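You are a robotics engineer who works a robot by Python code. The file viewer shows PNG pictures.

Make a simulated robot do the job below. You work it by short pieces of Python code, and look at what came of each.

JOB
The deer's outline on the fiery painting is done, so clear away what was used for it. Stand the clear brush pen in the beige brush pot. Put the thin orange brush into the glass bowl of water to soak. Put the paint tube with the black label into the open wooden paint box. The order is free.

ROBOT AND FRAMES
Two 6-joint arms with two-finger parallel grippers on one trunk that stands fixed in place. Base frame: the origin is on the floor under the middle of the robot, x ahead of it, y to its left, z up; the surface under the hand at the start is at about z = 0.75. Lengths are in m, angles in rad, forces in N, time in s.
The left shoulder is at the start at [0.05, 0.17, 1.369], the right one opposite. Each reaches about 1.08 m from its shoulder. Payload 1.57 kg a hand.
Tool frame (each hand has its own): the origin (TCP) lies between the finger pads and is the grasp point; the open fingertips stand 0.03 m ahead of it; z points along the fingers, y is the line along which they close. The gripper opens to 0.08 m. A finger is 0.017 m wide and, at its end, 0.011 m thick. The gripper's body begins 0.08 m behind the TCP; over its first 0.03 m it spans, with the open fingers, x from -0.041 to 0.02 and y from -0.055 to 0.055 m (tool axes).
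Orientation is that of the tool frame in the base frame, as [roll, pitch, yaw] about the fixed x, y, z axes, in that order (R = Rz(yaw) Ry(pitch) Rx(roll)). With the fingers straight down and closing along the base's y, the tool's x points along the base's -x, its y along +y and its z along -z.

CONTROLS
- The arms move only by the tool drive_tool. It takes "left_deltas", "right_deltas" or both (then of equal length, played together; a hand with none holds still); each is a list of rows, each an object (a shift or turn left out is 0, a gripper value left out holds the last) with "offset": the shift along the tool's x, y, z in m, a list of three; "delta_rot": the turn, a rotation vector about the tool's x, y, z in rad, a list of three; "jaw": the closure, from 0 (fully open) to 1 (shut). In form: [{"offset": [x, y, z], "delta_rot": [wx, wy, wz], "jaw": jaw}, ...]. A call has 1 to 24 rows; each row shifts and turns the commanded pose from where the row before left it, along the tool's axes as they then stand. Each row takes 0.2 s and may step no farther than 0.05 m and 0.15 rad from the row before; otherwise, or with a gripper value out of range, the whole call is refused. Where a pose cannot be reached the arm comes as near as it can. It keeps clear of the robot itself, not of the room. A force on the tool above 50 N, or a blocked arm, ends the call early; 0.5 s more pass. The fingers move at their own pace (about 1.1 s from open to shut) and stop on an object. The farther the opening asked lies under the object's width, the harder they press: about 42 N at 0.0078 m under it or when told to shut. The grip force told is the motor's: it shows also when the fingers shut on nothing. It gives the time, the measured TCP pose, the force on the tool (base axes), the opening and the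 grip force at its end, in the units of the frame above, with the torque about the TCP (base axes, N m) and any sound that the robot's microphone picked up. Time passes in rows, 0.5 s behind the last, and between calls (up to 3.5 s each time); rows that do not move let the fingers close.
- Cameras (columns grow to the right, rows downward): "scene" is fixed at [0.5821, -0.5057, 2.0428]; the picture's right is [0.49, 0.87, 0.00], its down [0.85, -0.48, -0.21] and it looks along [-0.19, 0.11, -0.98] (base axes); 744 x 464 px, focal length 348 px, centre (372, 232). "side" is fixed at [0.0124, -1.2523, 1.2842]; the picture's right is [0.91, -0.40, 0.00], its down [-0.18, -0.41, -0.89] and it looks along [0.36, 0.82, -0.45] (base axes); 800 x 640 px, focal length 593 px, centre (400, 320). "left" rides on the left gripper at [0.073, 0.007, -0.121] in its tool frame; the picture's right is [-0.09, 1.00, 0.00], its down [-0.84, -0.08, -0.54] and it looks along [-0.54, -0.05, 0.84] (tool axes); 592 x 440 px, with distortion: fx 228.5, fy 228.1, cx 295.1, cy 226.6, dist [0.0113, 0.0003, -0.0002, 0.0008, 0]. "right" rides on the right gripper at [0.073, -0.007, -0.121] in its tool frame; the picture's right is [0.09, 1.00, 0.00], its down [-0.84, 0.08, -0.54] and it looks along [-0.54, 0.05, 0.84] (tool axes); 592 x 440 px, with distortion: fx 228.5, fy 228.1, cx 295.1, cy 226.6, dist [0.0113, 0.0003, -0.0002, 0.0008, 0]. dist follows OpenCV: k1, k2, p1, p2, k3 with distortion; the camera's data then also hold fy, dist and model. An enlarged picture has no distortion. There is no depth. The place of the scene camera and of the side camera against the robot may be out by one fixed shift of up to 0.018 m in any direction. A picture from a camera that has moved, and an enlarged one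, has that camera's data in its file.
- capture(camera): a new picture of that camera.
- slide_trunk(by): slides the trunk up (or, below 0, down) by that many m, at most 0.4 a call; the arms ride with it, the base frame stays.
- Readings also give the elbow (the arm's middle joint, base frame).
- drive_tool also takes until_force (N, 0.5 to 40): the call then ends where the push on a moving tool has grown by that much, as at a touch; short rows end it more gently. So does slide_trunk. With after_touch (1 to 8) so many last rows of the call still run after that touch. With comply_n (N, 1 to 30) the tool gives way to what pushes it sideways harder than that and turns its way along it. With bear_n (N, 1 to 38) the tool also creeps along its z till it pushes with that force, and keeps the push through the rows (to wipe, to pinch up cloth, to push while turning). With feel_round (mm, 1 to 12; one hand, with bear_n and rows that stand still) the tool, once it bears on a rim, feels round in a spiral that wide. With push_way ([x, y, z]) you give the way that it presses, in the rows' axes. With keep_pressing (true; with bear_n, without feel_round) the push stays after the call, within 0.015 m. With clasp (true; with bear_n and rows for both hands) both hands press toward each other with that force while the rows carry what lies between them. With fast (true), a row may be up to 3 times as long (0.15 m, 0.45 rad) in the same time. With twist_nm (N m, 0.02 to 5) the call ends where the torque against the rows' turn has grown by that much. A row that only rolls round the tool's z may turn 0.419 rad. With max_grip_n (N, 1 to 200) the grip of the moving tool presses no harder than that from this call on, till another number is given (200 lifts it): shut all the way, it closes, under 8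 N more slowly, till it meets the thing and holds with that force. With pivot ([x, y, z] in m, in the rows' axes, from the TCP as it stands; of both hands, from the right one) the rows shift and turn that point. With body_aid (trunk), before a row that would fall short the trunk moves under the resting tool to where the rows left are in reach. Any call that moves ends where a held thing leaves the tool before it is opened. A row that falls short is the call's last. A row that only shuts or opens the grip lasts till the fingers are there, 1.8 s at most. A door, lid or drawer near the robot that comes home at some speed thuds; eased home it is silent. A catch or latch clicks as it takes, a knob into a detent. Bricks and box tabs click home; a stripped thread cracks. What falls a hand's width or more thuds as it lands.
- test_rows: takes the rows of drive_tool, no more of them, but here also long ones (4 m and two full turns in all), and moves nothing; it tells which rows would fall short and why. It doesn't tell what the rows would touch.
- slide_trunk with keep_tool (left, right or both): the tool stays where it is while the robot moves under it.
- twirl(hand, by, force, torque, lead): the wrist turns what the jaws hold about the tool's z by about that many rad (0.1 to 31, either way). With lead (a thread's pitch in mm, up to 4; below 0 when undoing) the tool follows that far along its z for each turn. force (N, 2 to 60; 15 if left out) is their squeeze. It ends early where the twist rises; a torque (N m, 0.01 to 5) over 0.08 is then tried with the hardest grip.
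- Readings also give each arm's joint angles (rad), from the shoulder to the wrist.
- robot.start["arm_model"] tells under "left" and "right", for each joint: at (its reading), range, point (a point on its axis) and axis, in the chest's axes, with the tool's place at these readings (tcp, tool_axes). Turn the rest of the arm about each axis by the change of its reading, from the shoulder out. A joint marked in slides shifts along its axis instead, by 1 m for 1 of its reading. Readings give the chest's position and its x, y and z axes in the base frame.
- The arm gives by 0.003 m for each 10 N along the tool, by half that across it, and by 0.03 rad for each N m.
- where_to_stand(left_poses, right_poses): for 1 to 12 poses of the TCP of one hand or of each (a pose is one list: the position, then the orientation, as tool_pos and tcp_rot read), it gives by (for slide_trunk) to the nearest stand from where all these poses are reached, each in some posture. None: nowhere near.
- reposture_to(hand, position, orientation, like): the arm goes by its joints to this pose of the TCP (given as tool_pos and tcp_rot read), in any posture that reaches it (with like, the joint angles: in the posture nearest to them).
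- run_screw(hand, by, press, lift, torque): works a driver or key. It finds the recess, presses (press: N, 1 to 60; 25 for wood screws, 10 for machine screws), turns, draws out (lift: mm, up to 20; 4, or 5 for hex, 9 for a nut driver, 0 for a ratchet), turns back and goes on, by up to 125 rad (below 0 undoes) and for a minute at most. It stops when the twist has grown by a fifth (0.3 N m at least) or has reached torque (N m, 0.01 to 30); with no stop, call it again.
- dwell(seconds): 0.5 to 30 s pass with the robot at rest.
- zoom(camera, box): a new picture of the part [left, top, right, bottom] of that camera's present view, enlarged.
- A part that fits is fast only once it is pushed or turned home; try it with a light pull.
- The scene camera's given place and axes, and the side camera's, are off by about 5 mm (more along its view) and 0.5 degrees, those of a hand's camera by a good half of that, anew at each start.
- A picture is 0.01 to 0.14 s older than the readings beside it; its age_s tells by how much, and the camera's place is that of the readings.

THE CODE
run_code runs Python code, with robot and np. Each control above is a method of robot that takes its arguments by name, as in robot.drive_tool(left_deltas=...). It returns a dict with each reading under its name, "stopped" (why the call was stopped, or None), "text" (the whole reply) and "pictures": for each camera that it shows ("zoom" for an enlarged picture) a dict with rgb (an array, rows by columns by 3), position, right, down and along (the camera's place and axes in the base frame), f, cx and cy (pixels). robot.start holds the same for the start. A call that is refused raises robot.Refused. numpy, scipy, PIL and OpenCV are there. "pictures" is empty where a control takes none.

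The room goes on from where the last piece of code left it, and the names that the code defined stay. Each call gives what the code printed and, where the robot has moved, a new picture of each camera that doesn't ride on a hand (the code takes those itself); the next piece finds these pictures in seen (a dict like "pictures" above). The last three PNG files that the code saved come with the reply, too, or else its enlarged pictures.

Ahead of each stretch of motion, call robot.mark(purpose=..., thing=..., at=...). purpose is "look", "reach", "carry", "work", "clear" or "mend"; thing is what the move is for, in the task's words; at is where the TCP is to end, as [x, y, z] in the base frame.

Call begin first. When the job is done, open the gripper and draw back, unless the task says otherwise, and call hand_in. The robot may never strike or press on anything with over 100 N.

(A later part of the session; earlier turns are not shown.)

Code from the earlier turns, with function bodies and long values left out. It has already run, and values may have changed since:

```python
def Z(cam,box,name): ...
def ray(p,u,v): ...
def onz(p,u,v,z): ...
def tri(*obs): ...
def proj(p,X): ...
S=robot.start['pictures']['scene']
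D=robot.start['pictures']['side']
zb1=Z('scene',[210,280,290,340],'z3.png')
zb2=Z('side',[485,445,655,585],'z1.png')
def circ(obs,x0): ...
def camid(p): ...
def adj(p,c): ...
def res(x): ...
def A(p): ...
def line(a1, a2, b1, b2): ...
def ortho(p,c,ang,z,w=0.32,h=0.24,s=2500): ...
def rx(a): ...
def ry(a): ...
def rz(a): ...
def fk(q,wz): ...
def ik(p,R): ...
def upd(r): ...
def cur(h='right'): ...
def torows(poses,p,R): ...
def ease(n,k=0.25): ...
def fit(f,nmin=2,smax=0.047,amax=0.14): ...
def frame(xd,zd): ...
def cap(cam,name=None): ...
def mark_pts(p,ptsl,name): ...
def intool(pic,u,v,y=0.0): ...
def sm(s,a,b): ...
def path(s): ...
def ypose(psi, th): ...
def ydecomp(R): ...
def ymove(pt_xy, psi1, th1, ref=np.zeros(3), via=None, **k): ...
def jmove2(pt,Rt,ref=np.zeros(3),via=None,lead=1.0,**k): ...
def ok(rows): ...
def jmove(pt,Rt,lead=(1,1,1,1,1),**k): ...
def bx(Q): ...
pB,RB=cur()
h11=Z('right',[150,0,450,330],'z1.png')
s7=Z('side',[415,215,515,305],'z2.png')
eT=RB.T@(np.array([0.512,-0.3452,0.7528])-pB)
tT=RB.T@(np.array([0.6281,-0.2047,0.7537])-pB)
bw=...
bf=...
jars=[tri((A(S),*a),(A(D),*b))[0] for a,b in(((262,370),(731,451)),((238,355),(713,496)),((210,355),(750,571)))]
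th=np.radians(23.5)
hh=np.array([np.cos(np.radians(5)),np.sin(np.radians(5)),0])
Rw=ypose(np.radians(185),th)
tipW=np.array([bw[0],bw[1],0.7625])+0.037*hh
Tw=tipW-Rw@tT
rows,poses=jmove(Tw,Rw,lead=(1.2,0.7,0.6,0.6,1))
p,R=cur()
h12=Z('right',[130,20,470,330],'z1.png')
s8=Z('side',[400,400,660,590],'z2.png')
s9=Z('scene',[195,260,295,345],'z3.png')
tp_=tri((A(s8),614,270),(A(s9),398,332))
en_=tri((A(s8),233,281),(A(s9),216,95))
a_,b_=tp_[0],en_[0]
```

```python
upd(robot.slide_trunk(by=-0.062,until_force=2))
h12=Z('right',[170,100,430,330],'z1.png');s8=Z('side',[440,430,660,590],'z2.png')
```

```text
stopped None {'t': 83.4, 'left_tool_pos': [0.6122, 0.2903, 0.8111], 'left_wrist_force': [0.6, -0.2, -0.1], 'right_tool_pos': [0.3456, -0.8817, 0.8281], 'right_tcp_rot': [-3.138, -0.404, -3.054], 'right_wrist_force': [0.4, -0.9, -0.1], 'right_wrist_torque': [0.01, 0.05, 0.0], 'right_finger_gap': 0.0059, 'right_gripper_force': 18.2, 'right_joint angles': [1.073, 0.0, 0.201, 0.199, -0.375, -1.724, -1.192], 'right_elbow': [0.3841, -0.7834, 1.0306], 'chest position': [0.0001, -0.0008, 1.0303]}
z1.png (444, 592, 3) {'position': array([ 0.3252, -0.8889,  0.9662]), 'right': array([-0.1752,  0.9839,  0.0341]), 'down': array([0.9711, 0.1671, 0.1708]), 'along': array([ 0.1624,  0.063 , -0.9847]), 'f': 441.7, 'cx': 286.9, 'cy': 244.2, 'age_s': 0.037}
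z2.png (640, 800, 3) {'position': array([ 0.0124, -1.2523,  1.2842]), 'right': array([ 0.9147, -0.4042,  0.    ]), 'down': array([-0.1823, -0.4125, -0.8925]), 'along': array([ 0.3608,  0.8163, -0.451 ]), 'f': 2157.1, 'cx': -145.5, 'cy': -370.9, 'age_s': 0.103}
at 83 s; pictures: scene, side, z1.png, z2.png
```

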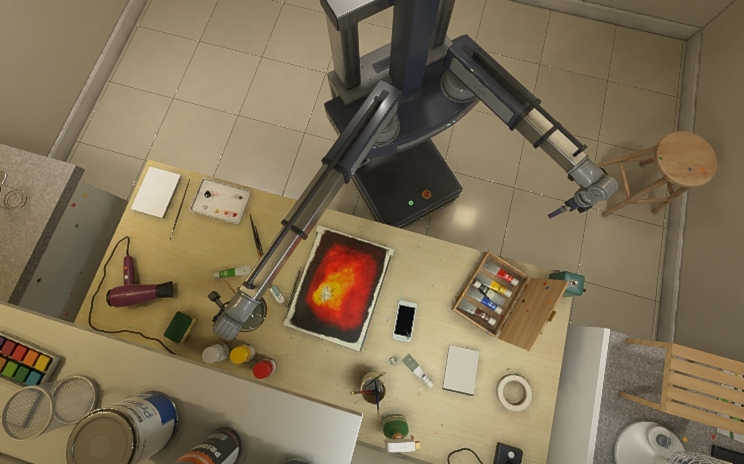

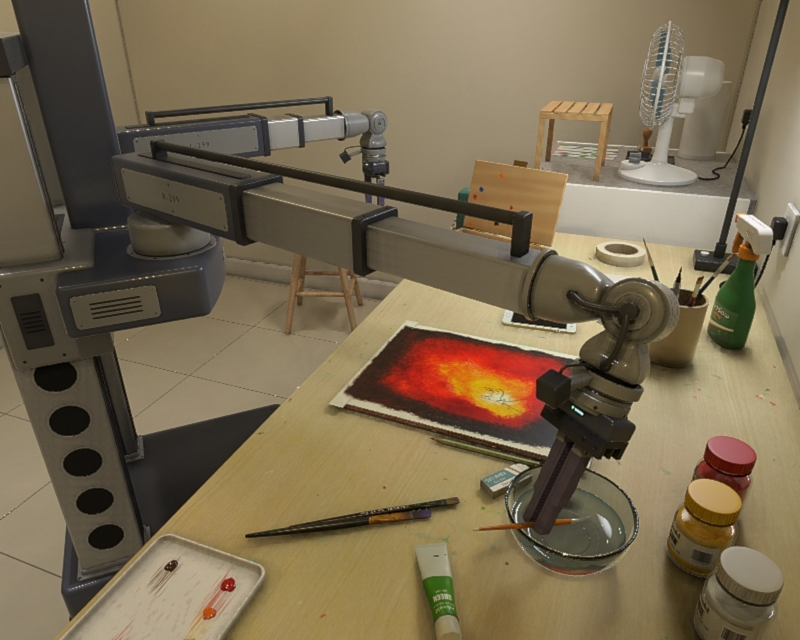

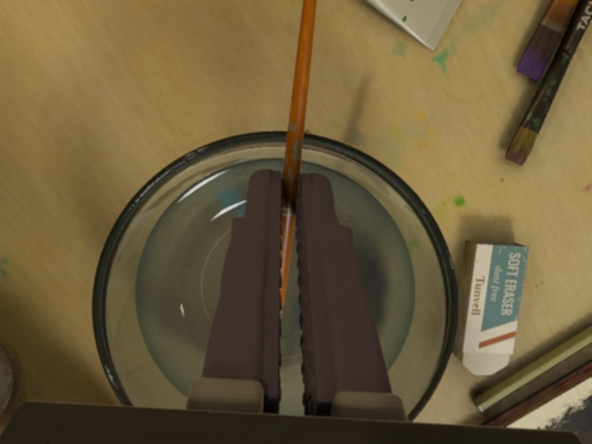

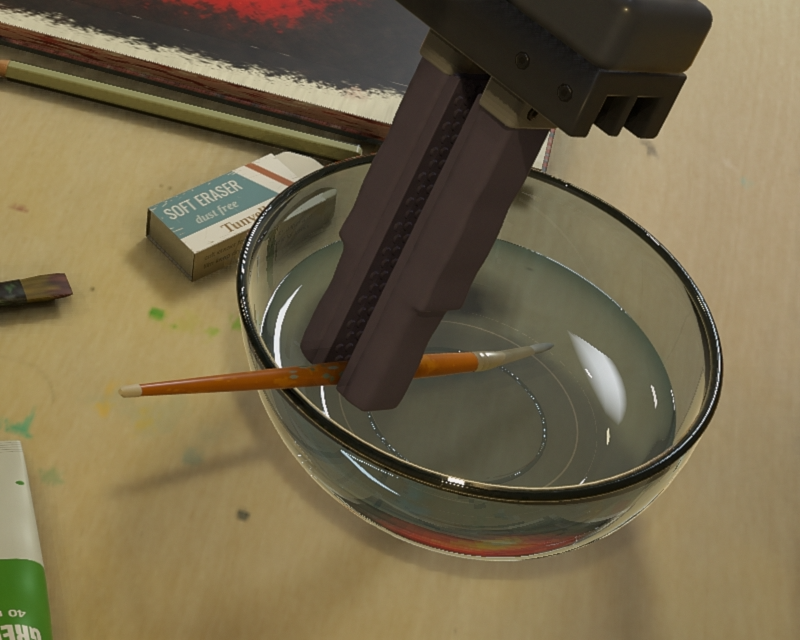

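```python
robot.mark(purpose='clear',thing='thin orange brush',at=[0.3456,-0.8817,0.968])
upd(robot.drive_tool(right_deltas=[{'jaw':0.82}]))
s8=Z('side',[440,430,660,590],'z1.png')
upd(robot.slide_trunk(by=0.14))
h12=Z('right',[170,100,430,330],'z2.png');s8=Z('side',[440,430,660,590],'z3.png')
```

```text
stopped None {'t': 84.2, 'left_tool_pos': [0.6137, 0.2906, 0.8112], 'left_wrist_force': [0.1, 0.4, 0.8], 'right_tool_pos': [0.3453, -0.8811, 0.8271], 'right_tcp_rot': [-3.14, -0.404, -3.054], 'right_wrist_force': [-0.5, -1.6, -0.3], 'right_mean force': [-0.2, -0.06, 0.0], 'right_wrist_torque': [0.0, 0.02, 0.01], 'right_finger_gap': 0.0148, 'right_gripper_force': 0.0, 'right_joint angles': [1.073, 0.0, 0.201, 0.199, -0.375, -1.724, -1.192], 'right_elbow': [0.3826, -0.7843, 1.0312], "right joints allow a turn about the tool's z of": [4.189, -1.745], 'chest position': [0.0001, -0.0008, 1.0298]}
z1.png (640, 800, 3) {'position': array([ 0.0124, -1.2523,  1.2842]), 'right': array([ 0.9147, -0.4042,  0.    ]), 'down': array([-0.1823, -0.4125, -0.8925]), 'along': array([ 0.3608,  0.8163, -0.451 ]), 'f': 2157.1, 'cx': -145.5, 'cy': -370.9, 'age_s': 0.047}
stopped None {'t': 86.7, 'left_tool_pos': [0.6132, 0.2896, 0.9505], 'left_wrist_force': [0.2, 0.3, -0.1], 'right_tool_pos': [0.3456, -0.8816, 0.9678], 'right_tcp_rot': [3.139, -0.401, -3.05], 'right_wrist_force': [0.2, -0.3, 0.8], 'right_wrist_torque': [-0.03, 0.02, 0.01], 'right_finger_gap': 0.0148, 'right_gripper_force': 0.0, 'right_joint angles': [1.073, 0.0, 0.201, 0.199, -0.372, -1.726, -1.194], 'right_elbow': [0.3844, -0.782, 1.1716], 'chest position': [0.0009, 0.0001, 1.171]}
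z2.png (444, 592, 3) {'position': array([ 0.3264, -0.8904,  1.1066]), 'right': array([-0.1749,  0.9838,  0.0384]), 'down': array([0.9713, 0.166 , 0.1708]), 'along': array([ 0.1617,  0.0672, -0.9846]), 'f': 441.7, 'cx': 286.9, 'cy': 244.2, 'age_s': 0.043}
z3.png (640, 800, 3) {'position': array([ 0.0124, -1.2523,  1.2842]), 'right': array([ 0.9147, -0.4042,  0.    ]), 'down': array([-0.1823, -0.4125, -0.8925]), 'along': array([ 0.3608,  0.8163, -0.451 ]), 'f': 2157.1, 'cx': -145.5, 'cy': -370.9, 'age_s': 0.075}
at 87 s; pictures: scene, side, z1.png, z2.png, z3.png
```

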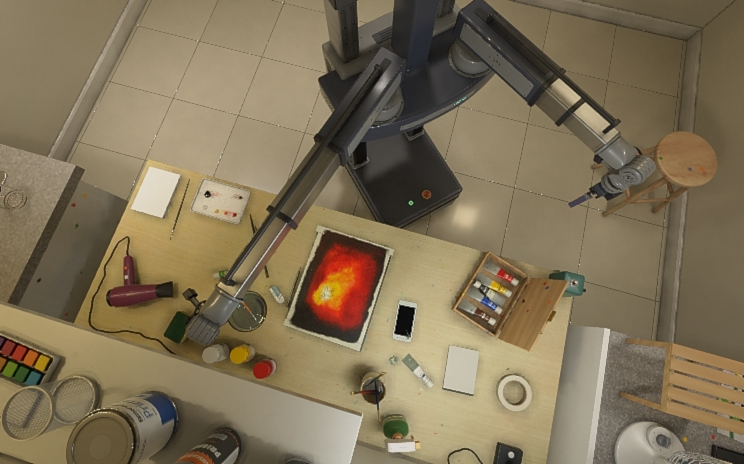

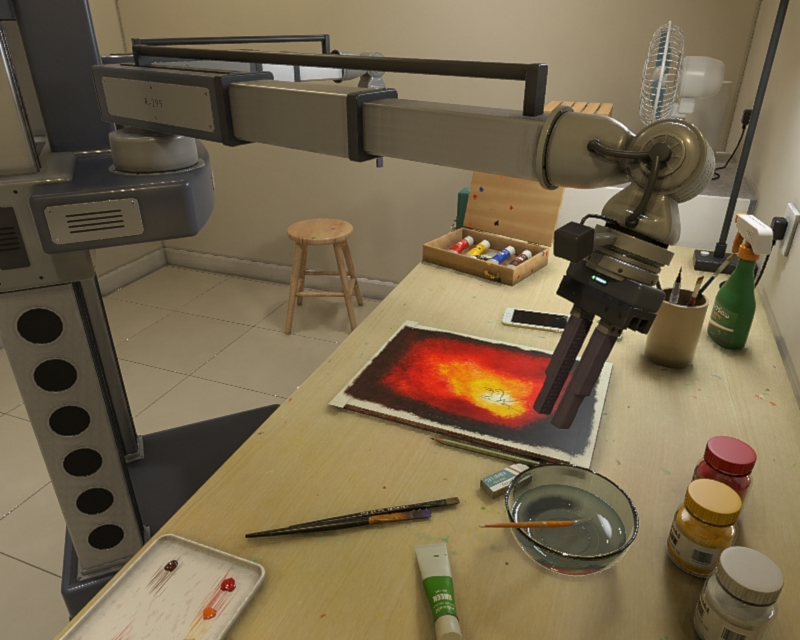

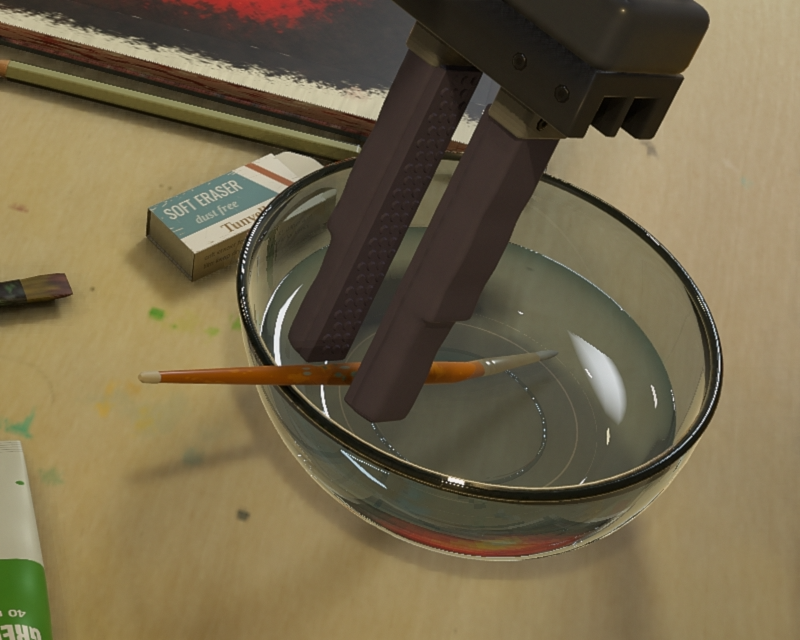

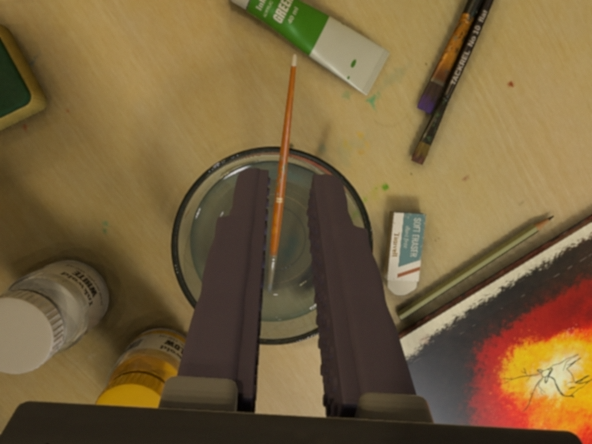

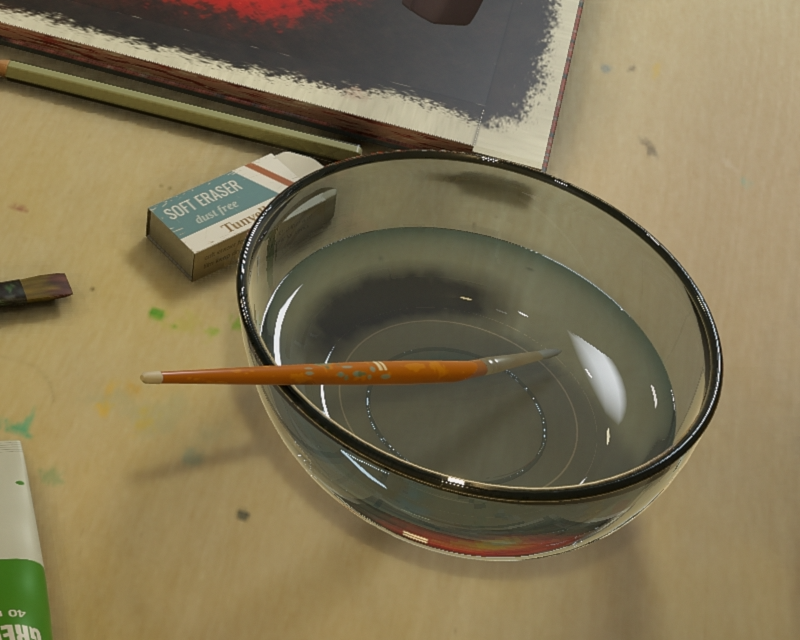

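```python
q,wz=ik(*cur());q2=q.copy();q2[1]=0.56;pe,Re=fk(q2,wz)
rows,poses=jmove(pe,Re,nmin=8);rows[0]['jaw']=0.0
t=ok(rows);print(t)
if t=='every row is in reach':
    robot.mark(purpose='clear',thing='thin orange brush',at=pe.tolist())
    upd(robot.drive_tool(right_deltas=rows))
f1=Z('scene',[350,240,550,425],'z1.png');f2=Z('side',[420,200,770,380],'z2.png');f3=Z('side',[440,430,660,590],'z3.png')
```

```text
every row is in reach
stopped None {'t': 89.2, 'left_tool_pos': [0.613, 0.2899, 0.9506], 'left_wrist_force': [-0.1, 0.4, 0.5], 'right_tool_pos': [0.2317, -0.6695, 0.968], 'right_tcp_rot': [3.14, -0.403, -3.05], 'right_wrist_force': [-0.1, -0.2, -0.2], 'right_wrist_torque': [-0.02, 0.02, 0.0], 'right_finger_gap': 0.0799, 'right_gripper_force': 0.0, 'right_joint angles': [1.073, 0.0, 0.08, 0.079, -0.374, -1.728, -1.194], 'right_elbow': [0.2692, -0.5723, 1.1707], "right joints allow a turn about the tool's z of": [4.189, -1.745], 'chest position': [0.0006, 0.0005, 1.1711]}
z1.png (464, 744, 3) {'position': array([ 0.5821, -0.5057,  2.0428]), 'right': array([0.491 , 0.8712, 0.    ]), 'down': array([ 0.851 , -0.4796, -0.214 ]), 'along': array([-0.1865,  0.1051, -0.9768]), 'f': 873.2, 'cx': 176.4, 'cy': -20.1, 'age_s': 0.072}
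z2.png (640, 800, 3) {'position': array([ 0.0124, -1.2523,  1.2842]), 'right': array([ 0.9147, -0.4042,  0.    ]), 'down': array([-0.1823, -0.4125, -0.8925]), 'along': array([ 0.3608,  0.8163, -0.451 ]), 'f': 1355.9, 'cx': -45.7, 'cy': 388.6, 'age_s': 0.053}
z3.png (640, 800, 3) {'position': array([ 0.0124, -1.2523,  1.2842]), 'right': array([ 0.9147, -0.4042,  0.    ]), 'down': array([-0.1823, -0.4125, -0.8925]), 'along': array([ 0.3608,  0.8163, -0.451 ]), 'f': 2157.1, 'cx': -145.5, 'cy': -370.9, 'age_s': 0.053}
at 89 s; pictures: scene, side, z1.png, z2.png, z3.png
```

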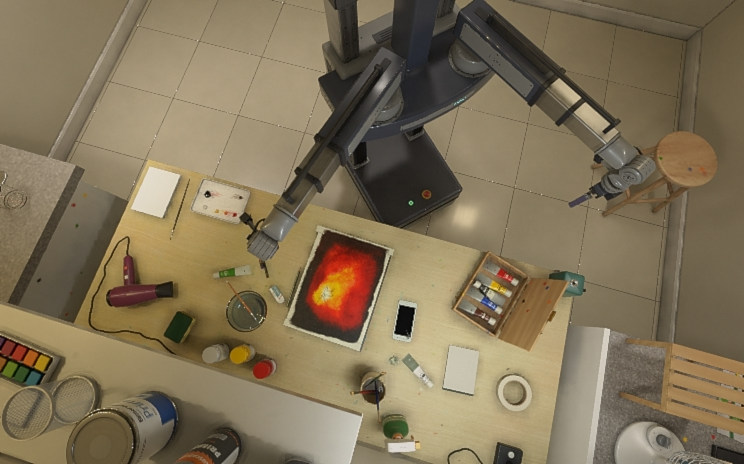

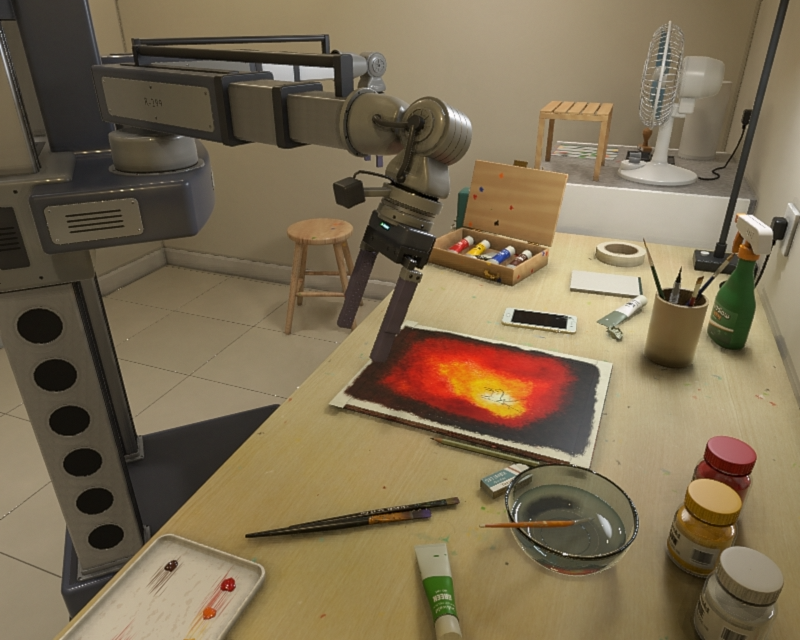

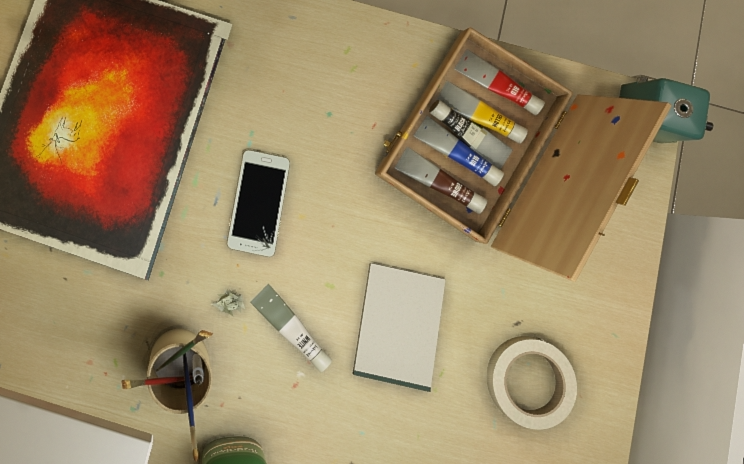

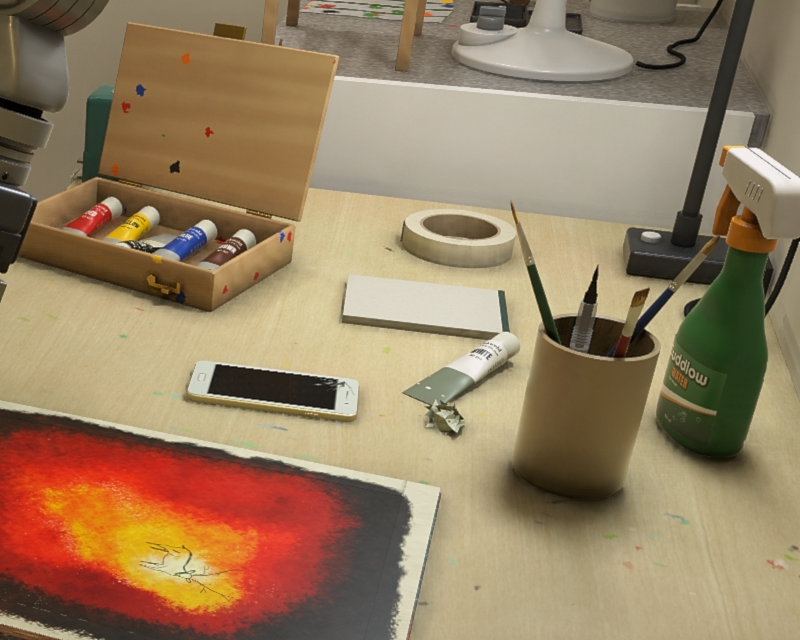

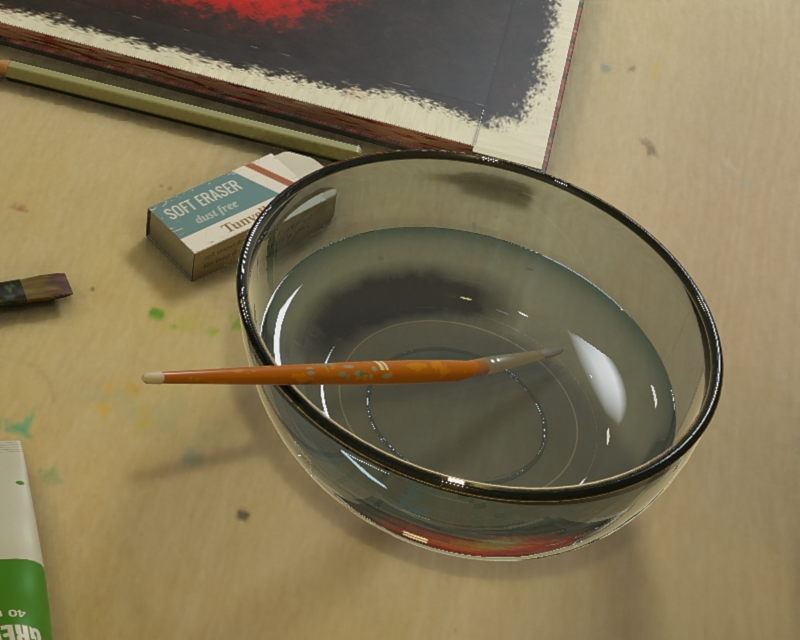

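```python
robot.dwell(seconds=5)
f3=Z('side',[440,430,660,590],'z1.png');f4=Z('side',[610,230,750,370],'z2.png')
```

```text
z1.png (640, 800, 3) {'position': array([ 0.0124, -1.2523,  1.2842]), 'right': array([ 0.9147, -0.4042,  0.    ]), 'down': array([-0.1823, -0.4125, -0.8925]), 'along': array([ 0.3608,  0.8163, -0.451 ]), 'f': 2157.1, 'cx': -145.5, 'cy': -370.9, 'age_s': 0.048}
z2.png (640, 800, 3) {'position': array([ 0.0124, -1.2523,  1.2842]), 'right': array([ 0.9147, -0.4042,  0.    ]), 'down': array([-0.1823, -0.4125, -0.8925]), 'along': array([ 0.3608,  0.8163, -0.451 ]), 'f': 2711.8, 'cx': -880.0, 'cy': 411.4, 'age_s': 0.08}
at 95 s; pictures: scene, side, z1.png, z2.png
```

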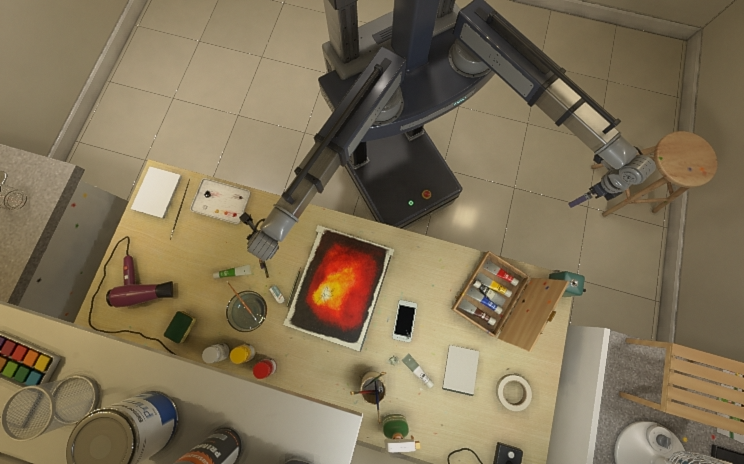

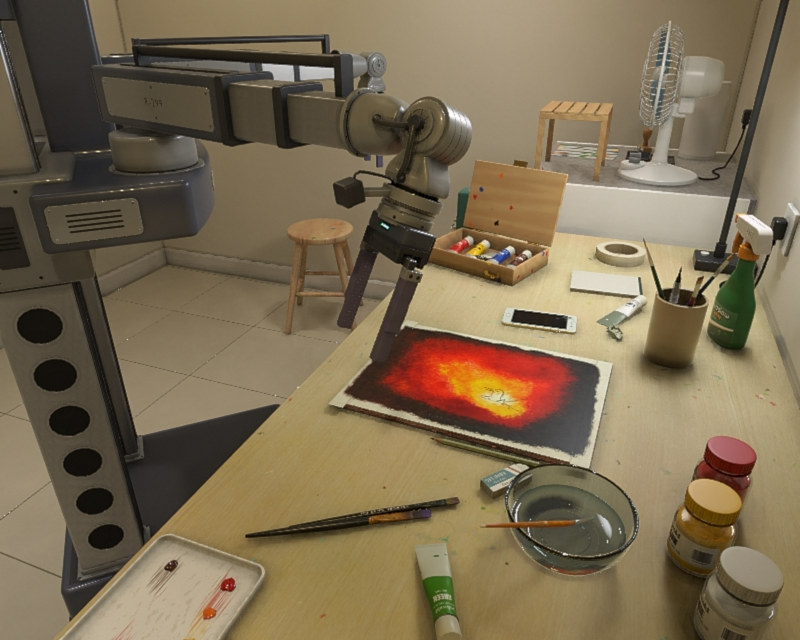

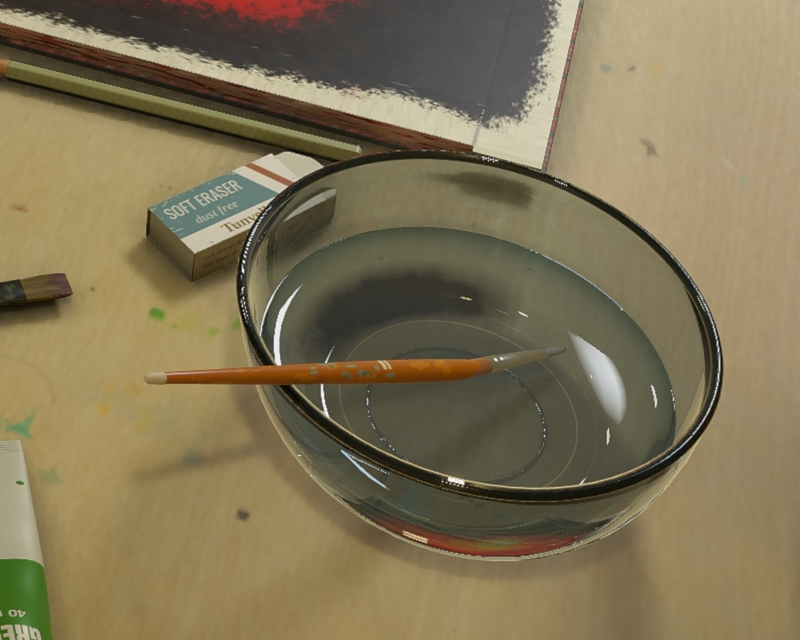

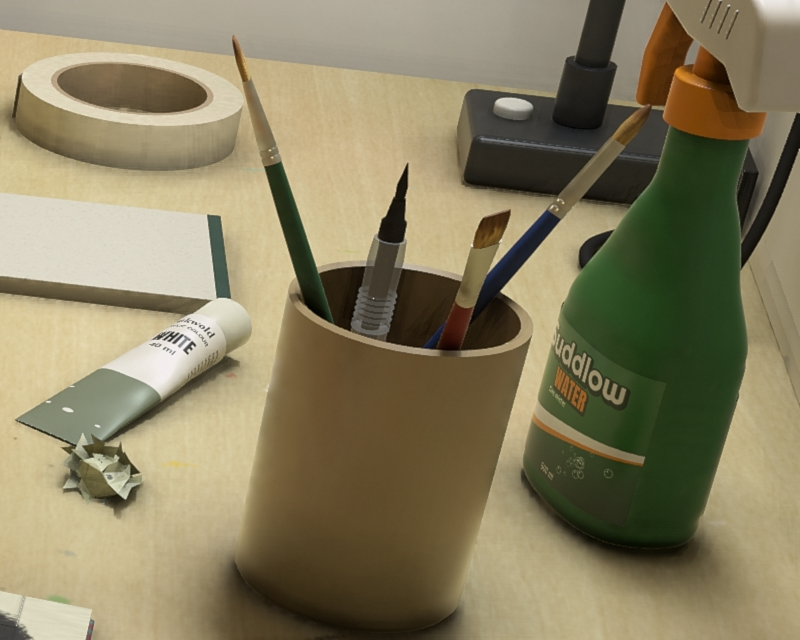

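Request:
hand_in()

```text
Handed in.
```

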